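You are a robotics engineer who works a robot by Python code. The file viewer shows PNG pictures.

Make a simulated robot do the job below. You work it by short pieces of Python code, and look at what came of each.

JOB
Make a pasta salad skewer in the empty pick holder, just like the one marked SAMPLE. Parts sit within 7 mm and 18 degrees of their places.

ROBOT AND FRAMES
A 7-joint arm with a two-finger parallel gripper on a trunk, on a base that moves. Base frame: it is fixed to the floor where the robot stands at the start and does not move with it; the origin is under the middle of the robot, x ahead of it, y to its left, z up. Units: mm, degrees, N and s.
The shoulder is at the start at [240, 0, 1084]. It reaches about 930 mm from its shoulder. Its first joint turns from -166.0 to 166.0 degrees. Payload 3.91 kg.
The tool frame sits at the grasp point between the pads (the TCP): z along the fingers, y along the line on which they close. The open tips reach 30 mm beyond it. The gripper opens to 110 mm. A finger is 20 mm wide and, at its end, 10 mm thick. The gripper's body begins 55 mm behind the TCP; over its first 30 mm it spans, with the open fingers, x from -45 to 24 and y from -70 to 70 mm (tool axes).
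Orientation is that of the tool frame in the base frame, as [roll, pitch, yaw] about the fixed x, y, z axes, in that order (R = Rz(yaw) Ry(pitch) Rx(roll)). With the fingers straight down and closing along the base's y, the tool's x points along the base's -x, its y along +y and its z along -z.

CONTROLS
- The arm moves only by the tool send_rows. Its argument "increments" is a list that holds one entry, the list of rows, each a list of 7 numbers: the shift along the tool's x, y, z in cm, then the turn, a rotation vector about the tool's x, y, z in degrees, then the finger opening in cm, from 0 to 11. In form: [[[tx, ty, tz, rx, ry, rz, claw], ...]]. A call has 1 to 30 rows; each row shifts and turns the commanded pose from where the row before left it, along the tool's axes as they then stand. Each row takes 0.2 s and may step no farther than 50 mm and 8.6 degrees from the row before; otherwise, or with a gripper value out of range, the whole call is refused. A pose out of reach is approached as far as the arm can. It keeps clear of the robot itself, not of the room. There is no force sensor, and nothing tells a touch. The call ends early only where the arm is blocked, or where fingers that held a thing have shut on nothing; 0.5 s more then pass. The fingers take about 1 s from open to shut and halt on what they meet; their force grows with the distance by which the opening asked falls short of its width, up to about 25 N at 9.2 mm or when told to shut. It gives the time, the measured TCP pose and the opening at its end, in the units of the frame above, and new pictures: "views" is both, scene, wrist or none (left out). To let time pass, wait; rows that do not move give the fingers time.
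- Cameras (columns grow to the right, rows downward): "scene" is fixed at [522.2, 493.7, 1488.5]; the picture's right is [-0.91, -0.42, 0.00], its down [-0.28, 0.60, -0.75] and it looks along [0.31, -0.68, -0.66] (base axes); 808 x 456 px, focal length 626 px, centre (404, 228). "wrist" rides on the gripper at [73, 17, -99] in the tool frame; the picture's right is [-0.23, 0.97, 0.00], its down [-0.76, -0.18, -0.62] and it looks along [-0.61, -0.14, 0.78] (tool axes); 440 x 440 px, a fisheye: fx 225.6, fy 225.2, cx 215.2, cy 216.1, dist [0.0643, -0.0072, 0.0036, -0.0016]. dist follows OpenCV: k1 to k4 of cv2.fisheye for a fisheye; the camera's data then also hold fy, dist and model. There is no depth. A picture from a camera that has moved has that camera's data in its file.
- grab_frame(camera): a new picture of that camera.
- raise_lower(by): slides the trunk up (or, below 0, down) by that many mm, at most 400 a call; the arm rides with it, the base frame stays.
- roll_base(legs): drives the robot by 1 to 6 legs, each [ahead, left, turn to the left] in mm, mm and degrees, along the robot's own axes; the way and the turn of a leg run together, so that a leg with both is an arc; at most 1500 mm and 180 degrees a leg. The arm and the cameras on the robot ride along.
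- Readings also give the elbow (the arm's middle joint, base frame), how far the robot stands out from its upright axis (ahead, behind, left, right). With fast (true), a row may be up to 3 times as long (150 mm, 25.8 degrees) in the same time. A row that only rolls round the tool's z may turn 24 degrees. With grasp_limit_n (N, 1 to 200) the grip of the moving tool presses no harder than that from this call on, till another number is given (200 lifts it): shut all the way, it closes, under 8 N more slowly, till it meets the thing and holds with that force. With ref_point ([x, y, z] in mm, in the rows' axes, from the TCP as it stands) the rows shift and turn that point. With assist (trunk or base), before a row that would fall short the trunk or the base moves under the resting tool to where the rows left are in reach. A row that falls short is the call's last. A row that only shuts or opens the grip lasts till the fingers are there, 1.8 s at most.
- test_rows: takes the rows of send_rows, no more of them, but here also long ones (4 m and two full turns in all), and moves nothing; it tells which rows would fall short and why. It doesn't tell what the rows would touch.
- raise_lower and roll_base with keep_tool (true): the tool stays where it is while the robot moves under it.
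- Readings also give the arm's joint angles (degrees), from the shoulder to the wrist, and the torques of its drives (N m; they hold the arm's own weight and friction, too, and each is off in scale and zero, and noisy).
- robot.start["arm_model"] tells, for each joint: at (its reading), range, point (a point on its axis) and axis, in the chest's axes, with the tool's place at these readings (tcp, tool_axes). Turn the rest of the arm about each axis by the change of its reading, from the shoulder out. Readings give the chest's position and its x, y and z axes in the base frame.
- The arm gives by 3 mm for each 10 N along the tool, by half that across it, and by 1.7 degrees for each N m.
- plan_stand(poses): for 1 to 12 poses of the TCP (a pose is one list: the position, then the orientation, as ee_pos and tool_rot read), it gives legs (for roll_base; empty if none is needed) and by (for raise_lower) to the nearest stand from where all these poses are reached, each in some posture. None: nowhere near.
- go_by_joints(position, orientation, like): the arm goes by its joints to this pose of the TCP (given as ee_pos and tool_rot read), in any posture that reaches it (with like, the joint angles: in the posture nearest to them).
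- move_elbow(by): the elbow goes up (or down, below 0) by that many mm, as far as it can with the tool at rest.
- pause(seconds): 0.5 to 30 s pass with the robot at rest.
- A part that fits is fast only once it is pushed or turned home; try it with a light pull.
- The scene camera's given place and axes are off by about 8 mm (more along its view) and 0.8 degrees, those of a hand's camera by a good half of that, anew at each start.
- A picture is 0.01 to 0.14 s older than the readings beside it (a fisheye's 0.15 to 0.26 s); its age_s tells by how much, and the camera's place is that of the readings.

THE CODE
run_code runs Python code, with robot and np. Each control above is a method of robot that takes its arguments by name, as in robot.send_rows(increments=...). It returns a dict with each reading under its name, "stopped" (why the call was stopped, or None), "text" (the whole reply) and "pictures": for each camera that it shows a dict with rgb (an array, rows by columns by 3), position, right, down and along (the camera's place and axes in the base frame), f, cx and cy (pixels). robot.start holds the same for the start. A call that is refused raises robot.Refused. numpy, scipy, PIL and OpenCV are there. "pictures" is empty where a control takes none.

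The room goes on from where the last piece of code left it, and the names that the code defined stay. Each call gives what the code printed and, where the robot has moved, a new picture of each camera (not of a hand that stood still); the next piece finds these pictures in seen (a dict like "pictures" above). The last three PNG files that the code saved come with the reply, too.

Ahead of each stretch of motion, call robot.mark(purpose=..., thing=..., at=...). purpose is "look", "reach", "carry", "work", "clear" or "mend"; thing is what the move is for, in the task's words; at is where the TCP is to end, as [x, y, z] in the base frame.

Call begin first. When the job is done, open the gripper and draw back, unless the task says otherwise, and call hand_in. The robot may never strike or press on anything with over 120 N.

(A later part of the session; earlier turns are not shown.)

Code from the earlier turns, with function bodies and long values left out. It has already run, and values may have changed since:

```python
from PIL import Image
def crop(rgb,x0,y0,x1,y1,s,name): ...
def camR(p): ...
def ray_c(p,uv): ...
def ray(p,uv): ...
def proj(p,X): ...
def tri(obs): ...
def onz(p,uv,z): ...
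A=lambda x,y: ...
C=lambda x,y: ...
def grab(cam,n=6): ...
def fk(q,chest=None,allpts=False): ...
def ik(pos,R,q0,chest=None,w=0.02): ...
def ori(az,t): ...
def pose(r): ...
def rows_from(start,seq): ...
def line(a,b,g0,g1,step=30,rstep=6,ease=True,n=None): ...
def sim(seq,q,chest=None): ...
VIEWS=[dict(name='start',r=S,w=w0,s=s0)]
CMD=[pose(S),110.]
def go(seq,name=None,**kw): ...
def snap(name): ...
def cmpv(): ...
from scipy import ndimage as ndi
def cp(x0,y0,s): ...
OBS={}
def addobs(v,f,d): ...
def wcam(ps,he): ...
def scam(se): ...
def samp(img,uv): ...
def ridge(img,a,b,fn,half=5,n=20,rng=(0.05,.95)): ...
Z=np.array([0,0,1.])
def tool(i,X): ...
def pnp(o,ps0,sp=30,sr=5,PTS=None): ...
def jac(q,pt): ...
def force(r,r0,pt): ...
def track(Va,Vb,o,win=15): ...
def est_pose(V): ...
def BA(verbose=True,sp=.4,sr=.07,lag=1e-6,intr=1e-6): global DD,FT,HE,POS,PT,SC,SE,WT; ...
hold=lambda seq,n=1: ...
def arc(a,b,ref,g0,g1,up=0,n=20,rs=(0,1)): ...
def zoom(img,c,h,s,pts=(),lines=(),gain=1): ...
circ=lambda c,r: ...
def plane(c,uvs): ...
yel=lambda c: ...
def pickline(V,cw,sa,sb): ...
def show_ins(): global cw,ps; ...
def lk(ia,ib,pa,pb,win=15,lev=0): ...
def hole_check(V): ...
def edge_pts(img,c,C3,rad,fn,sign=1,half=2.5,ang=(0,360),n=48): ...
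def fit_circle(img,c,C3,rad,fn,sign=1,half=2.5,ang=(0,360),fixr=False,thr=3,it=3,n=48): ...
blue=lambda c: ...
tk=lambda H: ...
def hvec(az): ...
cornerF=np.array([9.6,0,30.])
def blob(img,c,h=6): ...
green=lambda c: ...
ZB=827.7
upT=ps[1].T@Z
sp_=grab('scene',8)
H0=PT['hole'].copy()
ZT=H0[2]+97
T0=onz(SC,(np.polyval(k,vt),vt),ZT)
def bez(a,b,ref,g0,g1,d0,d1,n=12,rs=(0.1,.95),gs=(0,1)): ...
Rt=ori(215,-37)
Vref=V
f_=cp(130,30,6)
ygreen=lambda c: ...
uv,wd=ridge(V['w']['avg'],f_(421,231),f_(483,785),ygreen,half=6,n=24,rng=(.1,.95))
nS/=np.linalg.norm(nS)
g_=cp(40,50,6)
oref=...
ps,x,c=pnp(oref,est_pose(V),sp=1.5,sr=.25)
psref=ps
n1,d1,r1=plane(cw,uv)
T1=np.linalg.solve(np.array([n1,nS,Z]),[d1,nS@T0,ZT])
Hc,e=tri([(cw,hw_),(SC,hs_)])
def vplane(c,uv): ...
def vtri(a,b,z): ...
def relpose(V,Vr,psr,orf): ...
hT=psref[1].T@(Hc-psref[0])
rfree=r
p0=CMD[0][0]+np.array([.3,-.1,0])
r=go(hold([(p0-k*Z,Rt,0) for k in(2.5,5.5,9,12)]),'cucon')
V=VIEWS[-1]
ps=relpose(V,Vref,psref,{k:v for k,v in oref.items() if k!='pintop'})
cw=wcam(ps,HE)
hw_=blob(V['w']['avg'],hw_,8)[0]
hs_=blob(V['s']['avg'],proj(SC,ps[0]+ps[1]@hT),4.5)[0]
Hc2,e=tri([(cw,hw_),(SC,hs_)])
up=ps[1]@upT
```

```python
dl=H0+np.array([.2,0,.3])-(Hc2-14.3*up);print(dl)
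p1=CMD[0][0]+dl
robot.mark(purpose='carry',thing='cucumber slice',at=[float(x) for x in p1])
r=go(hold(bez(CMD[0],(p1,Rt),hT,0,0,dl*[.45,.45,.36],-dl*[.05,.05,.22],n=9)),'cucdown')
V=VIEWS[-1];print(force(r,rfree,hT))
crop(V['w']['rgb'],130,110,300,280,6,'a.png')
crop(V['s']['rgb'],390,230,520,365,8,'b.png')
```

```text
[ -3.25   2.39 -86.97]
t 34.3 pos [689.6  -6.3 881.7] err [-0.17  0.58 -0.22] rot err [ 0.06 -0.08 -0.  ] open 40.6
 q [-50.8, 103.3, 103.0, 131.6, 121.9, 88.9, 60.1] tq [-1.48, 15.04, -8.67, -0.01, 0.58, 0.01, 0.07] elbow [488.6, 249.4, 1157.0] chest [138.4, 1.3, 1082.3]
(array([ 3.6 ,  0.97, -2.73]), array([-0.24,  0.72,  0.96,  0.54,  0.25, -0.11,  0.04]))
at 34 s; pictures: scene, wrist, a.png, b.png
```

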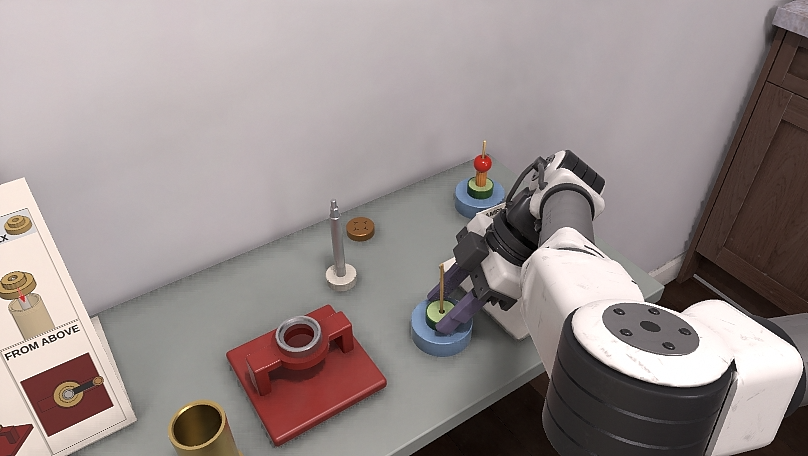

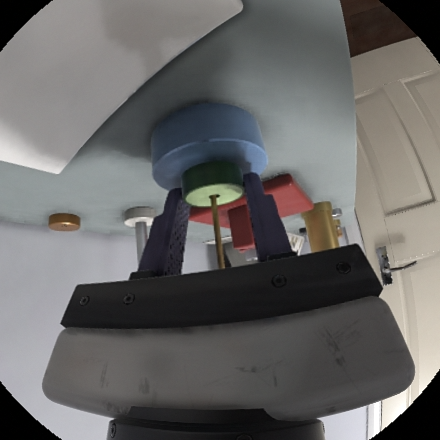

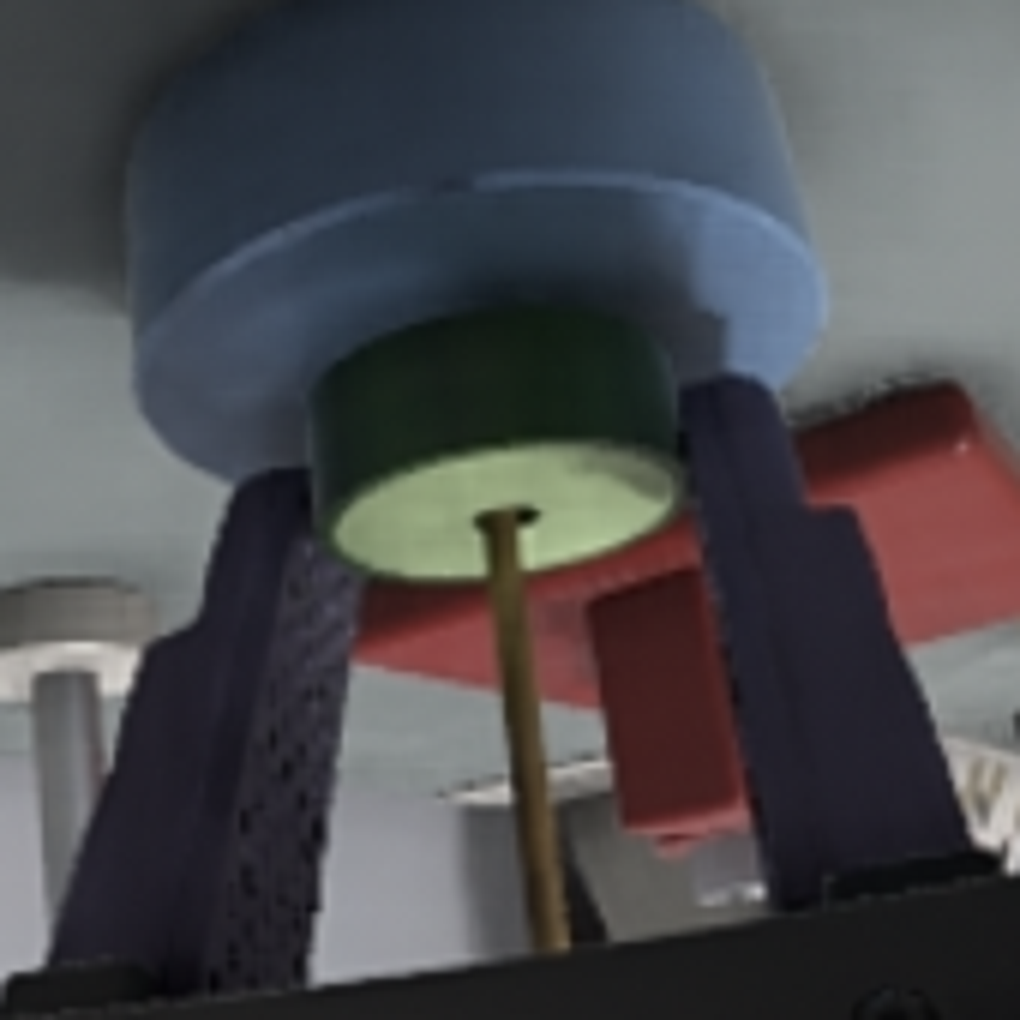

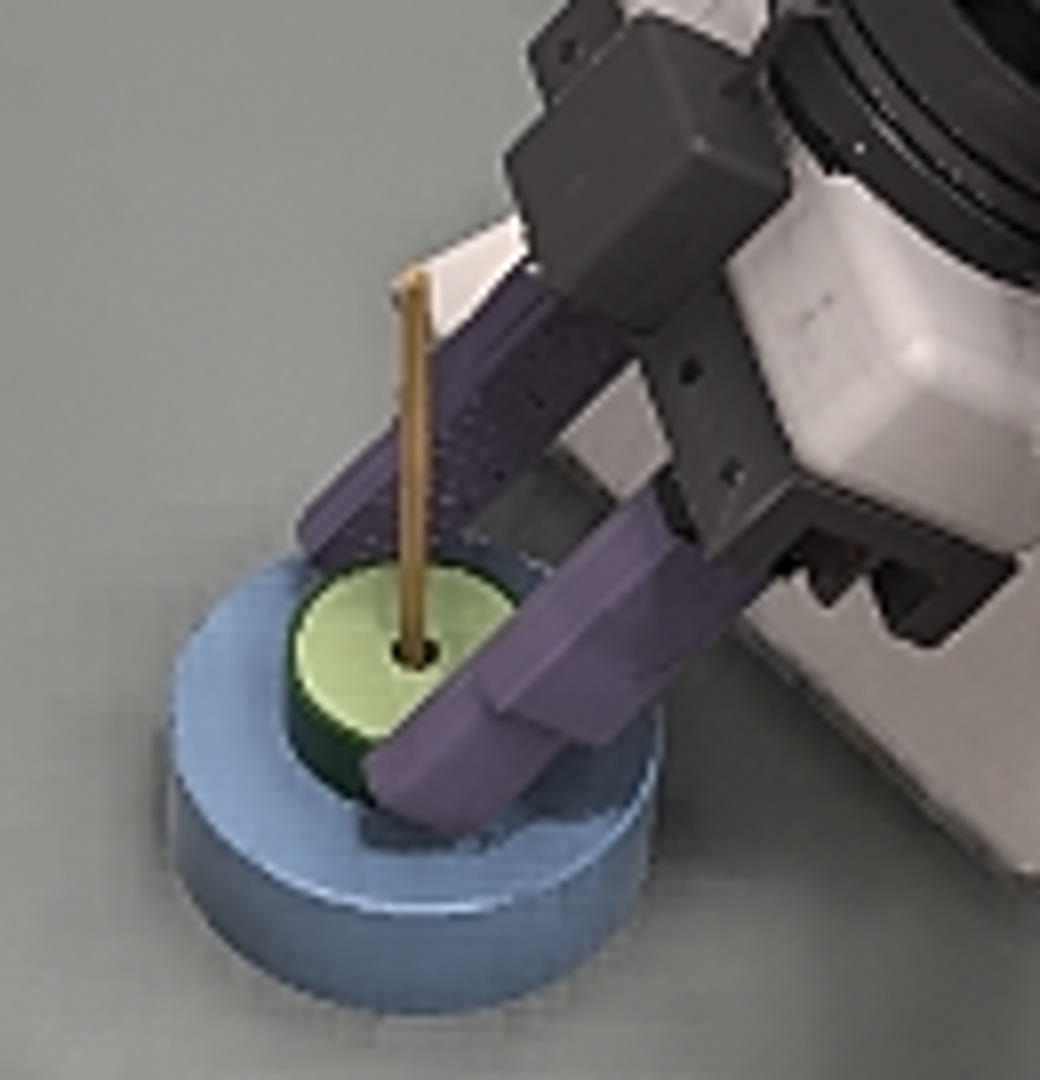

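```python
def zon(c,uv,xy):
    o_,d_=ray(c,uv);s=(np.asarray(xy)[:2]-o_[:2])@d_[:2]/(d_[:2]@d_[:2]);return o_+s*d_
print(zon(SC,cp(390,230,8)(415,655),H0)-H0)
for az in(215,225,235):
    Rp=ori(az,-37);pg=np.array([*PT['orange'][:2],ZB+3.5])+4.5*hvec(az);Pp=pg-Rp@cornerF
    print(az,sim(line(CMD[0],(Pp,Rp),0,0),r['joint angles']))
for az in(195,205,215,260,275):
    R_=ori(az,-37);P_=np.array([*PT['tom'][:2],ZB+3])+2*hvec(az)-R_@cornerF
    d_=PT['green']-PT['tom']
    print('tom',az,sim(line(CMD[0],(P_,R_),0,0),r['joint angles']),'green h,lat',d_@hvec(az),d_@R_[:,1])
c4=wcam(POS[4],HE);c6=wcam(POS[6],HE);f4=cp(40,10,4)
blk=[onz(c4,f4(*q),ZB) for q in[(651,285),(765,260)]];print('block foot',blk,[b-PT['tom'] for b in blk],zon(c4,f4(763,236),blk[1]))
print('sign',tri([(SC,A(380,444)),(wcam(POS[2],HE),cp(20,180,9)(897,657))]),tri([(SC,A(564,374)),(wcam(POS[2],HE),cp(20,180,9)(738,203))]))
```

```text
[ 0.34  0.12 14.28]
215 (array([-12.23,  95.3 , 102.58, 116.91, 114.92, 104.78,  41.06]), np.float64(0.0010006672130268733))
225 (array([ -9.84,  94.03, 101.76, 112.11, 110.96, 108.72,  34.26]), np.float64(0.0011733091917209633))
235 (array([ -7.87,  92.77, 100.89, 107.12, 107.05, 112.05,  27.6 ]), np.float64(0.0013382967129445403))
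tom 195 (array([-19.05,  96.46, 105.1 , 145.46, 121.66, 105.48,  38.72]), np.float64(0.001019628242504367)) green h,lat -28.67760050087174 -34.899851175967754
tom 205 (array([-16.2 ,  94.9 , 103.92, 141.64, 116.19, 109.89,  30.54]), np.float64(0.00116880795936669)) green h,lat -22.181627753491405 -39.34945708390189
tom 215 (array([-14.08,  93.43, 102.78, 137.58, 110.88, 113.35,  22.72]), np.float64(0.0012924545569627645)) green h,lat -15.011677471266447 -42.60344965012773
tom 260 (array([-10.34,  93.27, 101.41, 119.52,  86.74, 115.  ,  -9.88]), np.float64(0.0018011424948145103)) green h,lat 19.51032921262713 -40.74004708646279
tom 275 (array([-11.41,  91.91, 100.41, 114.53,  80.65, 114.86, -19.78]), np.float64(0.0017560944372128299)) green h,lat 29.38983095022863 -34.30221886859916
block foot [array([ 559.65, -163.22,  827.7 ]), array([ 538.52, -150.58,  827.7 ])] [array([ 18.77,  18.11, -22.79]), array([ -2.36,  30.75, -22.79])] [ 538.27 -150.4   836.22]
sign (array([ 732.12, -220.52,  844.7 ]), array([0.02, 0.02])) (array([ 690.54, -278.16,  843.53]), array([0.21, 0.21]))
at 34 s; pictures: none, as the robot has not moved
```

```python
Rp=ori(215,-37);pg=np.array([*PT['orange'][:2],ZB+3.5])+4.5*hvec(215);Pp=pg-Rp@cornerF
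seq=bez(CMD[0],(Pp+34*Z,Rp),cornerF,56,36,60*hvec(215)+55*Z,45*Z,n=13,gs=(.35,.9))
print(np.array([p+R@cornerF for p,R,g in seq]))
robot.mark(purpose='clear',thing='cucumber slice',at=[float(x) for x in seq[2][0]])
r=go([(p1,Rt,56)])
robot.mark(purpose='reach',thing='orange pasta',at=[float(x) for x in Pp])
r=go(hold(seq),'prepasta')
V=VIEWS[-1]
crop(V['w']['rgb'],80,60,400,280,4,'a.png')
crop(V['s']['rgb'],390,230,520,365,8,'b.png')
```

```text
[[ 692.53   -5.92  858.67]
 [ 685.17  -15.65  867.1 ]
 [ 677.4   -31.41  876.13]
 [ 670.23  -53.56  884.49]
 [ 664.34  -81.22  891.11]
 [ 660.04 -112.28  895.22]
 [ 657.3  -143.89  896.42]
 [ 655.87 -172.95  894.69]
 [ 655.34 -196.85  890.41]
 [ 655.3  -214.01  884.26]
 [ 655.42 -224.24  877.23]
 [ 655.52 -228.75  870.48]
 [ 655.55 -229.7   865.2 ]]
t 35.1 pos [690.6  -6.3 880.6] err [ 0.83  0.58 -1.32] rot err [ 0.01  0.13 -0.04] open 55.5
 q [-50.8, 103.2, 103.0, 131.5, 121.7, 88.8, 60.2] tq [-1.15, 15.32, -9.0, -0.65, 0.55, 0.05, 0.11] elbow [488.6, 249.4, 1157.0] chest [138.5, 1.3, 1082.3]
t 38.2 pos [ 648.1 -234.6  894.7] err [ 1.06  1.05 -0.24] rot err [-0.13 -0.09 -0.32] open 35.5
 q [-11.2, 106.4, 104.4, 117.8, 105.8, 98.4, 39.6] tq [-1.56, 16.81, -9.16, -1.03, 0.56, 0.17, 0.13] elbow [587.6, 30.4, 1176.8] chest [138.5, 1.3, 1082.7]
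at 38 s; pictures: scene, wrist, a.png, b.png
```

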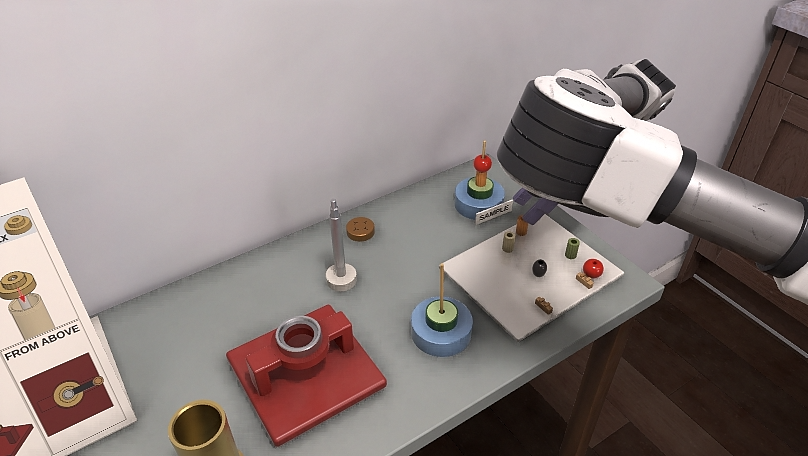

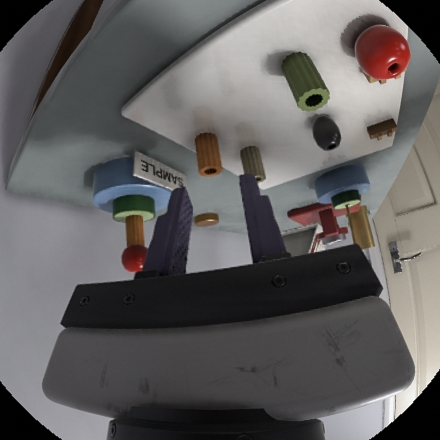

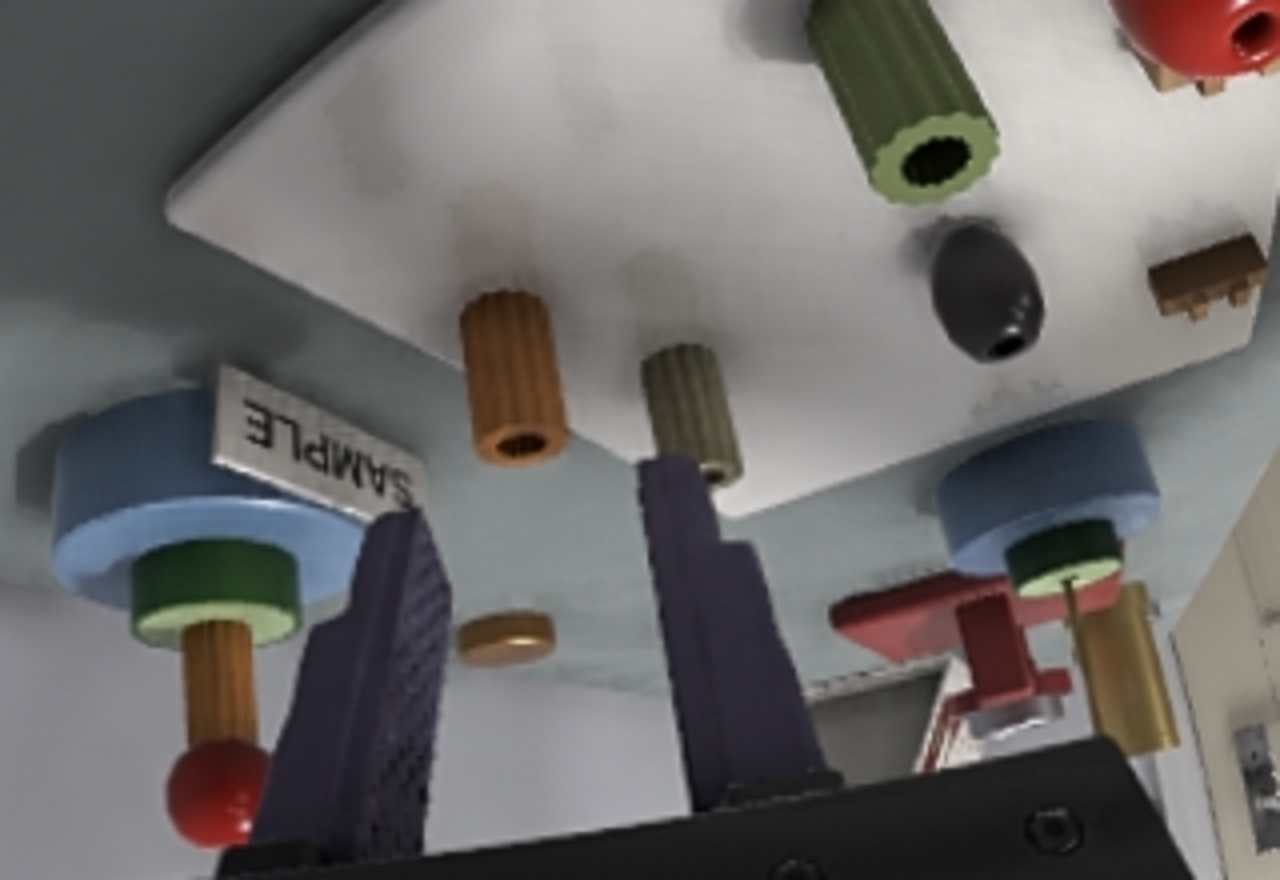

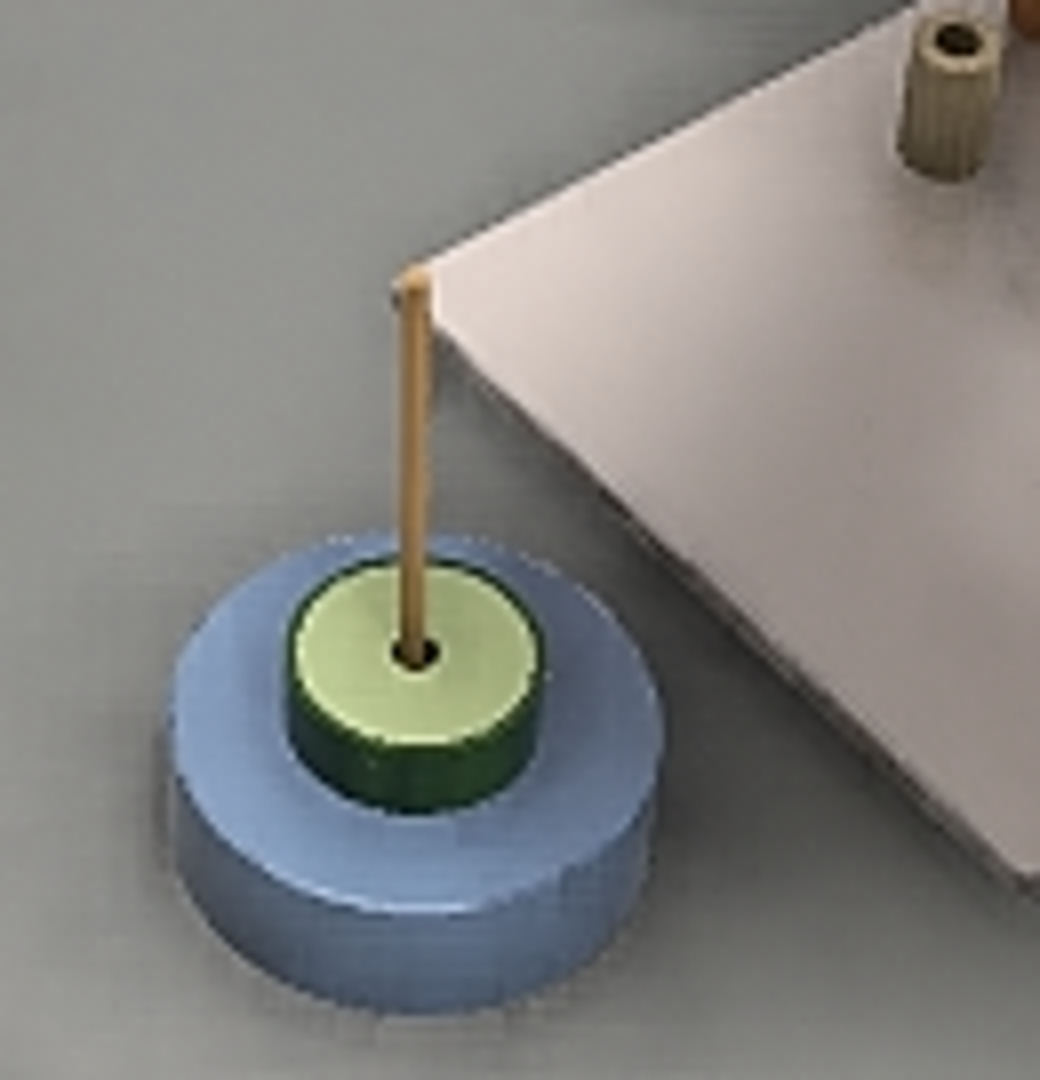

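```python
f_=cp(80,60,4)
o={k:f_(*v) for k,v in dict(orange=(522,444),green=(936,161),olive=(1007,347),tom=(1254,36),bc2=(1250,346),bc4=(733,521),bc3=(162,217),button=(507,648)).items()}
ps,x,c=pnp(o,est_pose(V),sp=1.5,sr=.25);print(x,c)
dl=pg-(ps[0]+ps[1]@cornerF);print(dl)
assert c<30 and np.linalg.norm(dl+34*Z)<4
Pp=CMD[0][0]+dl
robot.mark(purpose='reach',thing='orange pasta',at=[float(x) for x in Pp])
r=go(line(CMD[0],(Pp,Rp),36,30,n=4))
r=go([(Pp,Rp,0)],'grippasta',grasp_limit_n=7.5)
V=VIEWS[-1]
crop(V['w']['rgb'],80,60,400,280,4,'a.png')
```

```text
[-0.91 -0.01 -0.45 -0.11 -0.43  0.16] 16.29495783518071
[  0.47  -0.35 -33.22]
t 39.7 pos [ 648.4 -235.8  859. ] err [ 0.88  0.2  -2.72] rot err [-0.13 -0.09 -0.32] open 29.6
 q [-9.8, 103.7, 108.3, 116.9, 109.1, 96.7, 37.8] tq [-1.24, 18.01, -9.19, -0.71, 0.39, 0.31, 0.1] elbow [592.1, 28.5, 1156.2] chest [138.5, 1.3, 1082.7]
t 41.1 pos [ 647.4 -234.9  860.9] err [-0.12  1.1  -0.82] rot err [-0.13 -0.09 -0.32] open 16.5
 q [-9.8, 103.7, 108.2, 117.0, 109.1, 96.7, 37.8] tq [-1.25, 17.67, -9.09, -0.68, 0.45, 0.28, 0.08] elbow [592.1, 28.5, 1156.2] chest [138.5, 1.3, 1082.7]
at 41 s; pictures: scene, wrist, a.png
```

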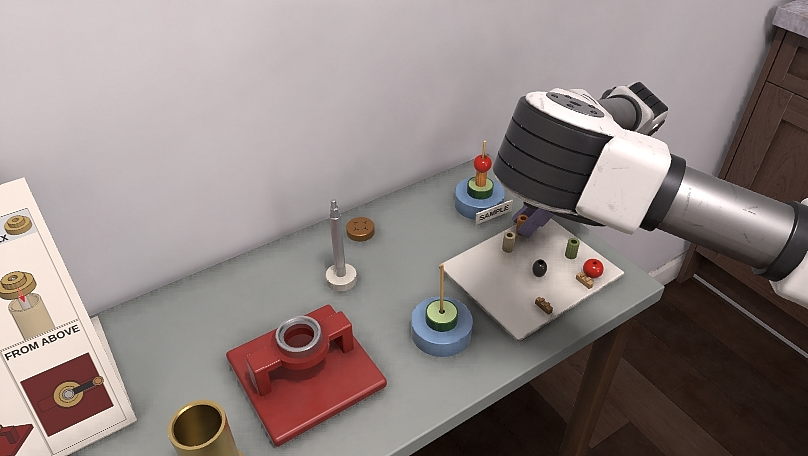

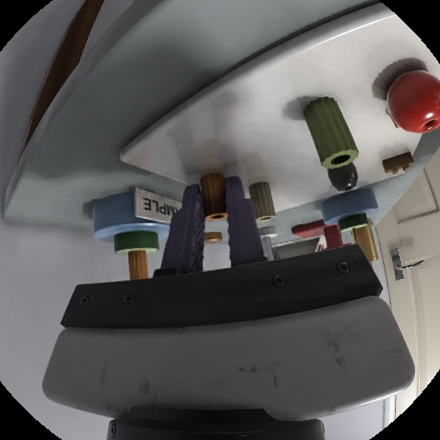

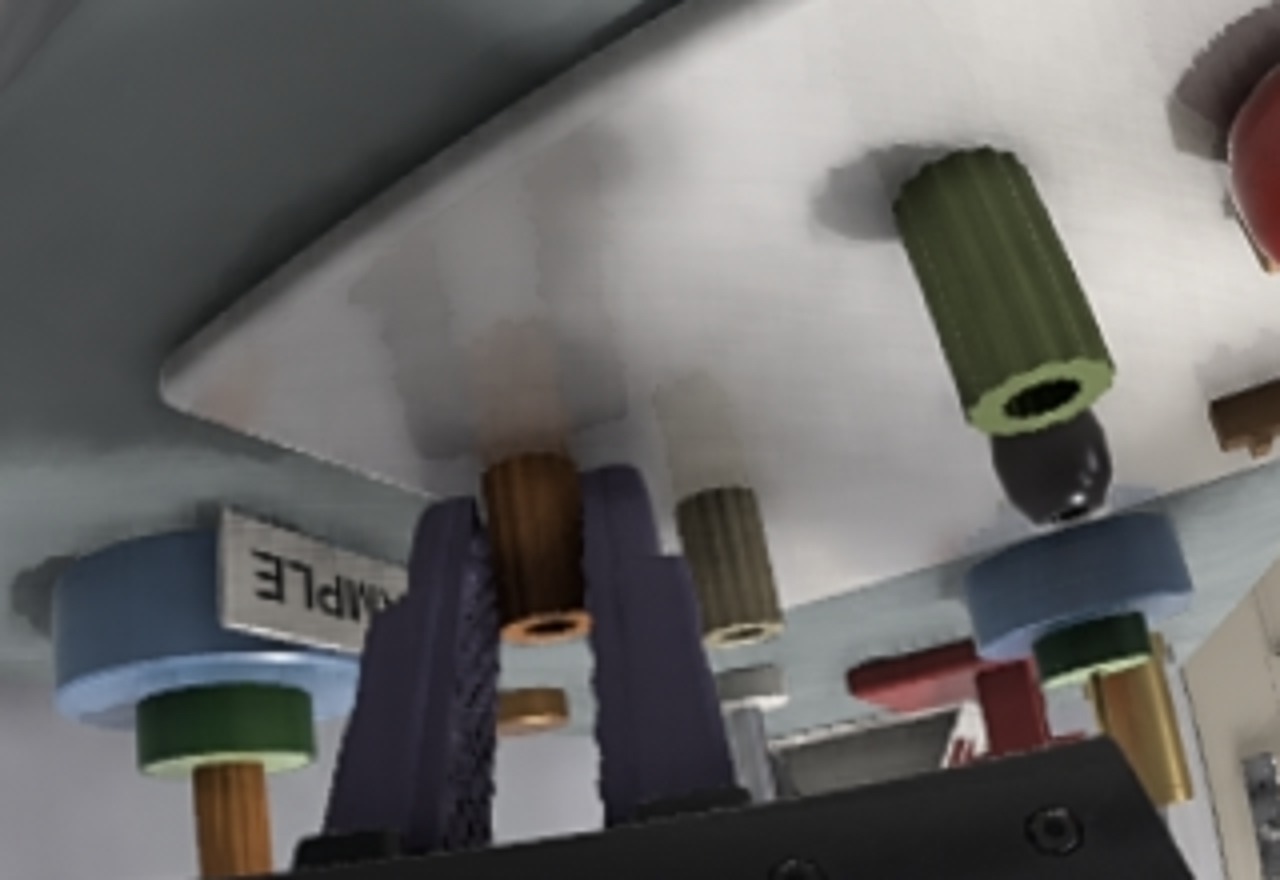

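```python
Von=[v for v in VIEWS if v['name']=='cucon'][0]
OFF=Hc2-(Von['cmd'][0]+Von['cmd'][1]@hT);print('OFF',OFF)
o={k:f_(*v) for k,v in dict(green=(1042,398),olive=(1068,513),beige=(741,634),button=(527,724)).items()}
ps,x,c=pnp(o,est_pose(V),sp=1.5,sr=.25);print(x,c)
hw_=f_(546,627);hs_=blob(V['s']['avg'],OBS[('scene','orange')],3.5)[0];print(hs_-OBS[('scene','orange')])
Hc,e=tri([(wcam(ps,HE),hw_),(SC,hs_)]);print(Hc-PT['orange'],e)
hT=ps[1].T@(Hc-ps[0]);upT=ps[1].T@Z;LP=27.4;bT=hT-LP*upT;print(hT,upT)
print('pick top shift',lk(sp_['rgb'],V['s']['rgb'],[proj(SC,T1)+[0,3]],[proj(SC,T1)+[0,3]],win=7)[0]-proj(SC,T1)-[0,3])
Pt=T1+6*Z-OFF-Rt@bT
seq=bez(CMD[0],(Pt,Rt),bT,0,0,140*Z,40*Z,n=14)
print(np.array([p+R@bT-T1 for p,R,g in seq]))
robot.mark(purpose='carry',thing='orange pasta',at=[float(x) for x in H0+14.3*Z-Rt@bT])
Vg=V
r=go(hold(seq),'pastaabove')
V=VIEWS[-1]
crop(V['w']['rgb'],40,50,270,250,5,'a.png')
crop(V['s']['rgb'],390,200,510,345,8,'b.png')
```

```text
OFF [ 1.99 -0.73 -1.17]
[-0.13 -0.18 -0.31  0.13 -0.17 -0.02] 5.96193338175662
[ 0.06 -0.2 ]
[ 0.36 -1.44 -0.31] [0.37 0.37]
[-8.24 -0.79 13.25] [-0.61 -0.   -0.8 ]
pick top shift [[ 0.05 -0.03]]
[[ -44.4  -224.27 -100.7 ]
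 [ -43.6  -219.99  -80.75]
 [ -41.77 -210.32  -58.52]
 [ -38.71 -194.06  -36.33]
 [ -34.41 -171.25  -16.12]
 [ -29.12 -143.2     0.66]
 [ -23.28 -112.23   13.14]
 [ -17.45  -81.27   21.  ]
 [ -12.16  -53.22   24.47]
 [  -7.86  -30.41   24.18]
 [  -4.79  -14.15   21.11]
 [  -2.97   -4.48   16.43]
 [  -2.16   -0.19   11.38]
 [  -1.99    0.73    7.17]]
t 44.3 pos [690.6  -9.7 983.2] err [ 0.5   0.38 -1.57] rot err [0.26 0.18 0.24] open 16.5
 q [-54.1, 110.7, 88.2, 130.5, 107.3, 92.3, 67.0] tq [-1.41, 14.69, -8.94, -2.09, 0.68, 0.03, 0.02] elbow [466.4, 251.4, 1210.9] chest [140.6, 0.0, 1084.8]
at 44 s; pictures: scene, wrist, a.png, b.png
```

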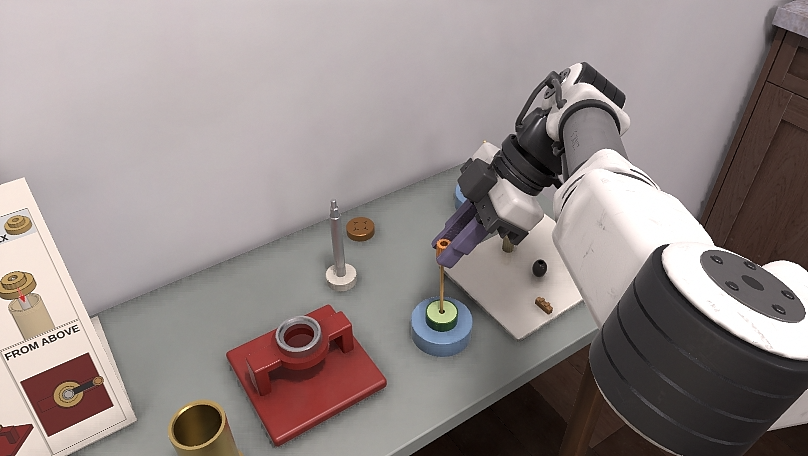

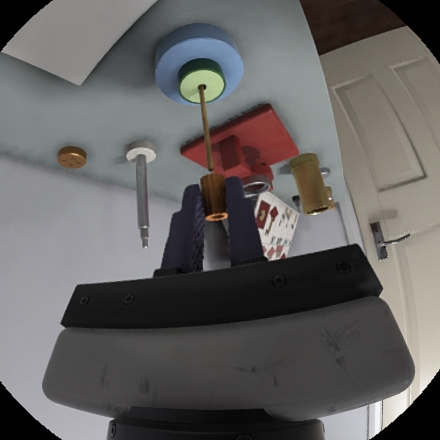

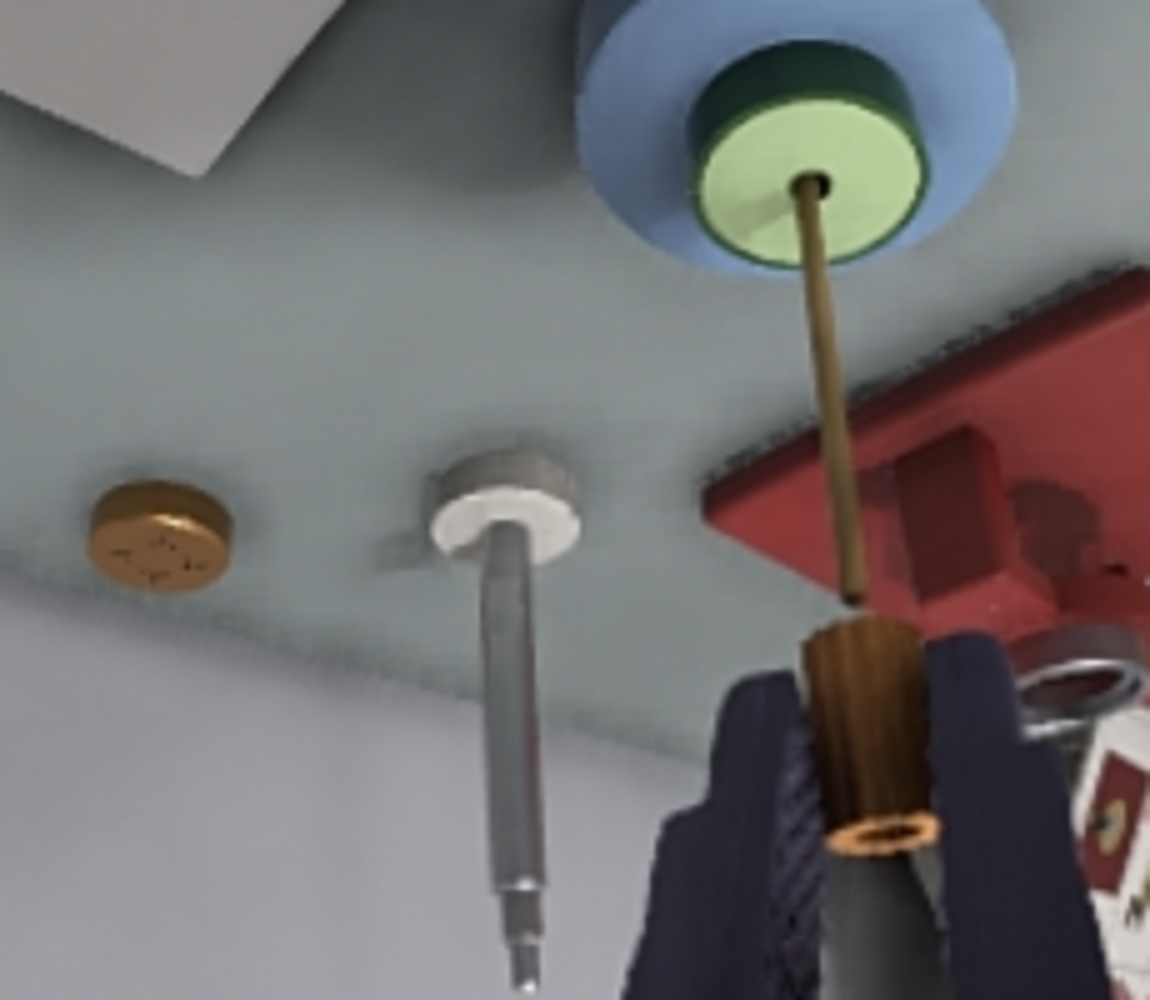

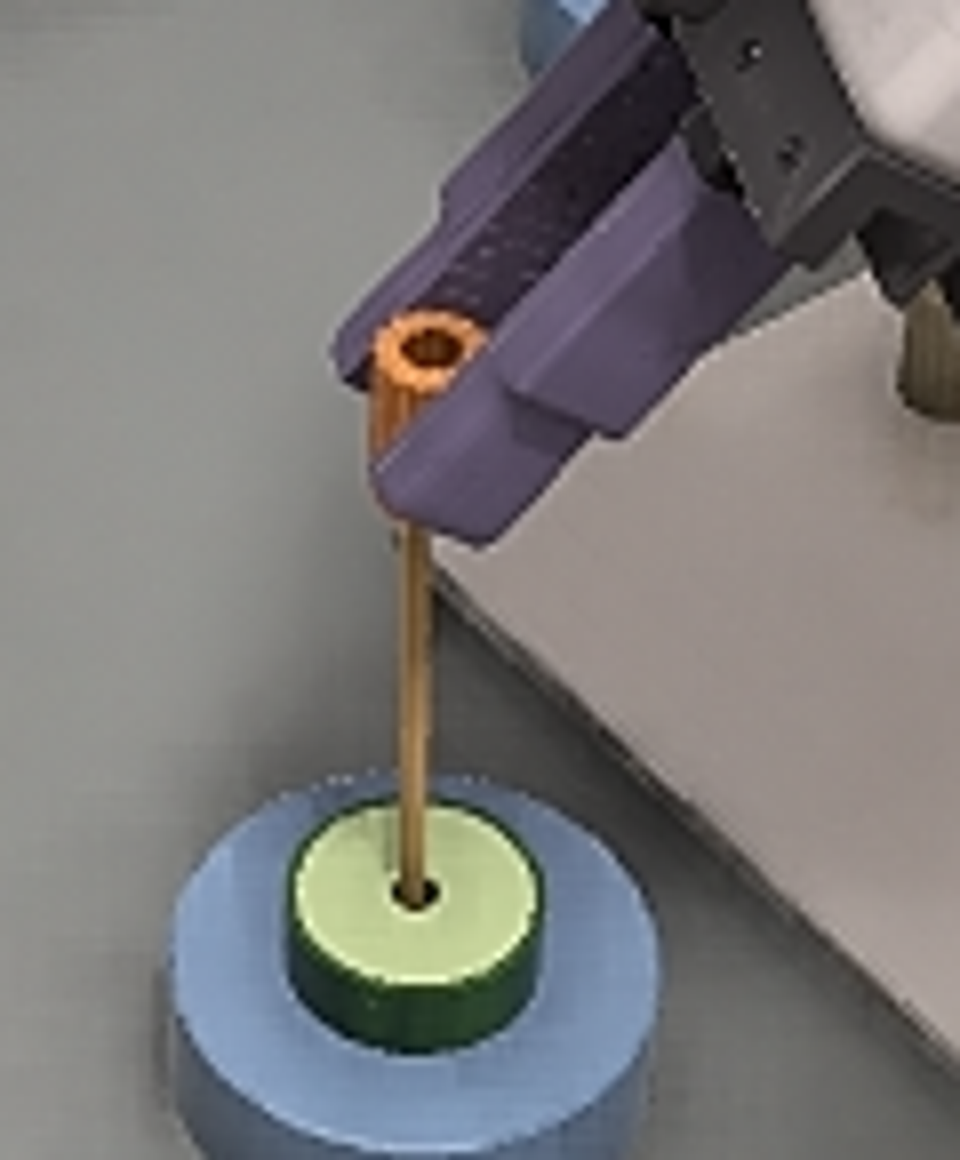

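```python
g_=cp(40,50,5);PT['T1']=T1
oref2={k:g_(*v) for k,v in dict(bc4=(200,180),button=(159,560),pinbase=(505,526),pintop=(528,988),T1=(853,600)).items()}
ps,x,c=pnp(oref2,est_pose(V),sp=1.5,sr=.25);print(x,c);psref2=ps;Vref2=V;cw=wcam(ps,HE)
hw_=g_(884,835);hs_=blob(V['s']['avg'],cp(390,200,8)(432,349),5.5)[0]
Hc,e=tri([(cw,hw_),(SC,hs_)]);up=ps[1]@upT;print(e,'tool',ps[1].T@(Hc-ps[0]),np.degrees(up[:2]),'bottom-top',Hc-LP*up-T1, proj(cw,T1)-oref2['T1'])
Image.fromarray(np.hstack([zoom(V['w']['avg'],(213,192),34,10,[proj(cw,T1)],[proj(cw,circ(Hc,8.2)),proj(cw,circ(Hc-LP*up,8.2))],gain=1.5),zoom(V['s']['avg'],hs_+[0,10],20,17,[proj(SC,T1)],[proj(SC,circ(Hc,8.2)),proj(SC,circ(Hc-LP*up,8.2))])])).save('c.png')
```

```text
[ 0.83 -1.73  1.04  0.25 -0.06 -0.34] 6.424178975332257
[0.74 0.74] tool [-8.21 -0.37 13.32] [ 0.41 -0.47] bottom-top [-0.56 -0.41  6.94] [ 0.02 -0.01]
at 44 s; pictures: c.png
```

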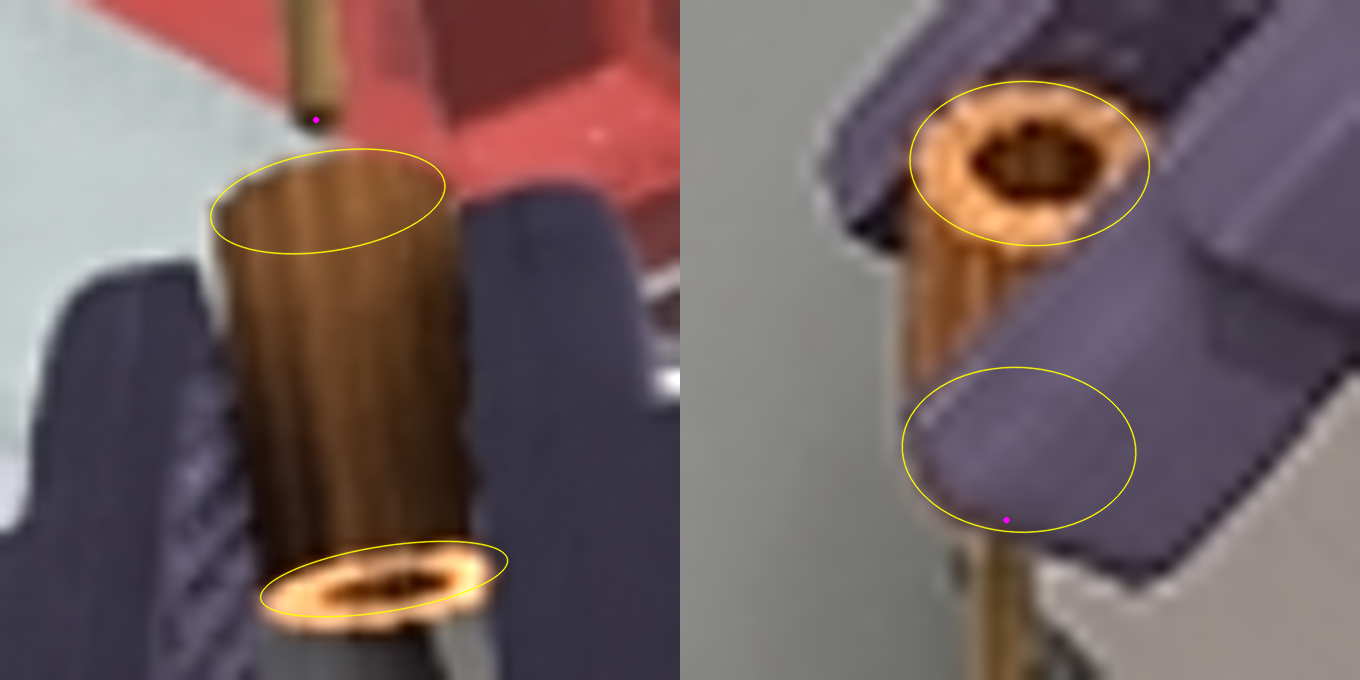

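```python
rfree=r;p0=CMD[0][0]+np.array([.8,.3,0]);hT=ps[1].T@(Hc-ps[0])
r=go(hold([(p0-k*Z,Rt,0) for k in(3,6.5,10,14,19)]),'pastaon')
V=VIEWS[-1];print(force(r,rfree,hT))
ps=relpose(V,Vref2,psref2,{k:v for k,v in oref2.items() if k!='T1'});cw=wcam(ps,HE)
print('slip',lk(Vref2['w']['rgb'],V['w']['rgb'],[hw_],[hw_],win=11)[0]-hw_)
hs_=blob(V['s']['avg'],proj(SC,ps[0]+ps[1]@hT),5.5)[0]
Hc2,e=tri([(cw,hw_),(SC,hs_)]);up=ps[1]@upT;print(e,'bottom-top',Hc2-LP*up-T1)
Image.fromarray(np.hstack([zoom(V['w']['avg'],(210,185),42,8,[],[proj(cw,np.linspace(H0,T1,9))]),zoom(V['s']['avg'],hs_+[0,12],28,12,[],[proj(SC,np.linspace(H0,T1,9))])])).save('c.png')
```

```text
t 45.5 pos [691.5 -10.5 964.4] err [ 0.6  -0.72 -1.37] rot err [0.2  0.14 0.28] open 16.5
 q [-53.3, 109.6, 91.2, 130.9, 109.8, 91.4, 65.5] tq [-1.01, 14.79, -9.2, -1.73, 0.73, 0.02, 0.05] elbow [472.8, 253.5, 1204.9] chest [140.7, 0.0, 1084.7]
(array([ 0.74,  0.67, -0.95]), array([ 0.09, -0.04,  0.15,  0.12,  0.07,  0.03,  0.03]))
relpose ['bc4', 'pinbase', 'pintop'] [ 0.24  1.15  1.61  0.03 -0.15  0.06] 1.2364880581568496
slip [[-0.22  0.05]]
[1.35 1.35] bottom-top [ -1.07   0.29 -10.9 ]
at 46 s; pictures: scene, wrist, c.png
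```

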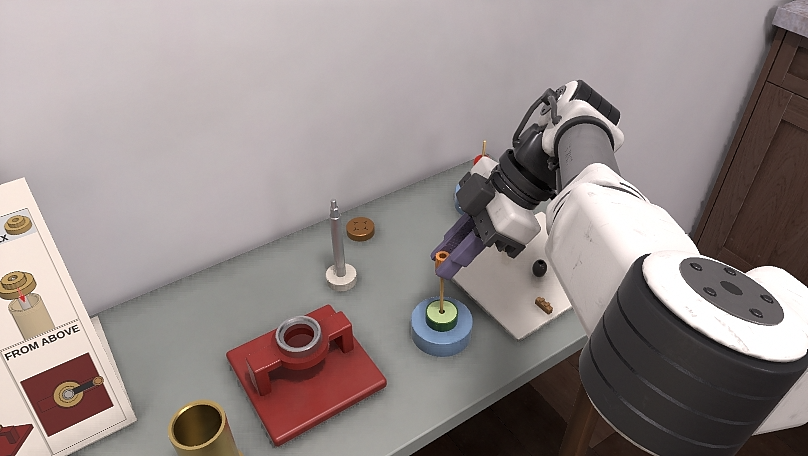

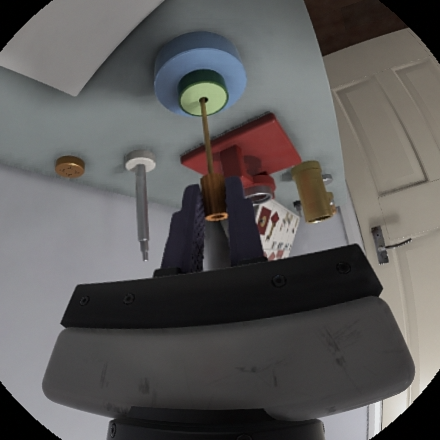

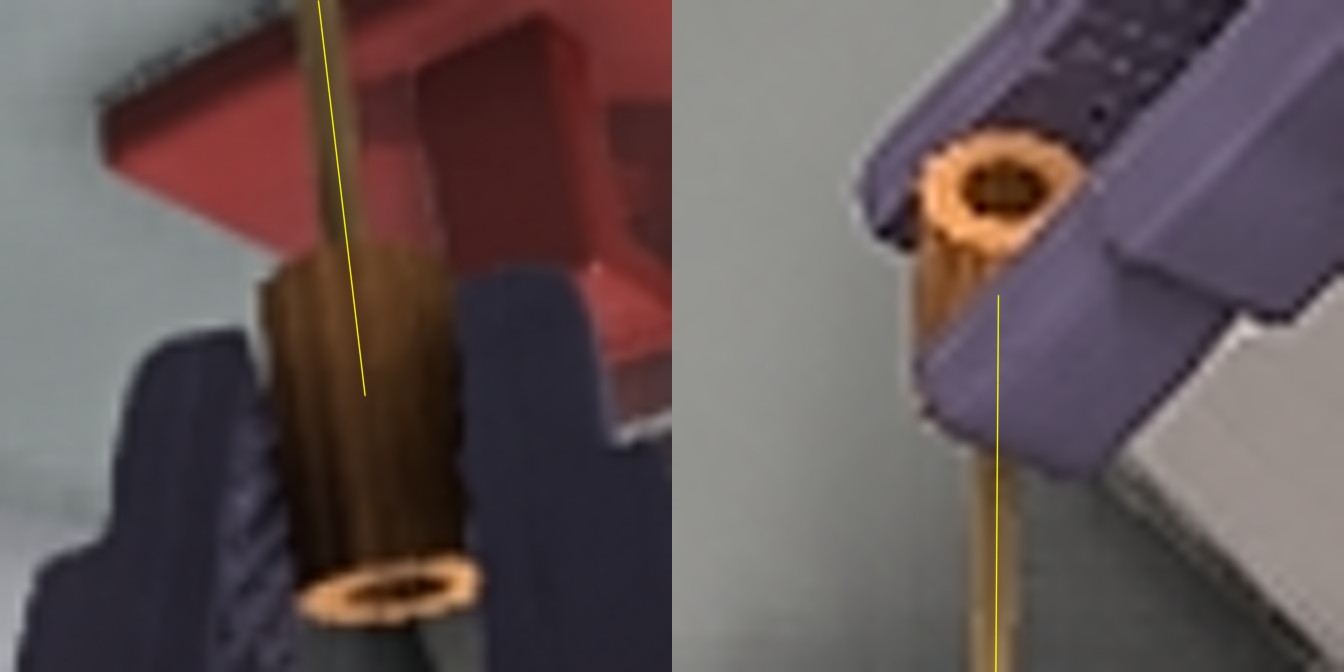

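```python
dl=H0+np.array([1.2,-.7,14.3])-(Hc2-LP*up);print(dl)
p1=CMD[0][0]+dl
robot.mark(purpose='carry',thing='orange pasta',at=[float(x) for x in p1])
r=go(hold(line(CMD[0],(p1,Rt),0,0,n=8)),'pastadown')
V=VIEWS[-1];print(force(r,[v for v in VIEWS if v['name']=='cucdown'][0]['r'],hT))
crop(V['w']['rgb'],130,100,300,280,6,'a.png')
crop(V['s']['rgb'],390,230,520,365,8,'b.png')
```

```text
[ -1.23   1.34 -71.8 ]
t 47.4 pos [691.3  -9.  894.7] err [ 1.63 -0.56  0.72] rot err [ 0.25 -0.07  0.22] open 16.6
 q [-50.9, 104.6, 101.2, 131.6, 119.7, 89.4, 60.6] tq [-0.76, 14.1, -7.71, 0.03, 0.21, -0.19, 0.05] elbow [488.8, 246.8, 1166.6] chest [139.6, 0.5, 1082.4]
(array([-0.21,  0.38,  2.97]), array([ 0.54, -0.04,  0.05, -0.18, -0.05,  0.09, -0.02]))
at 47 s; pictures: scene, wrist, a.png, b.png
```

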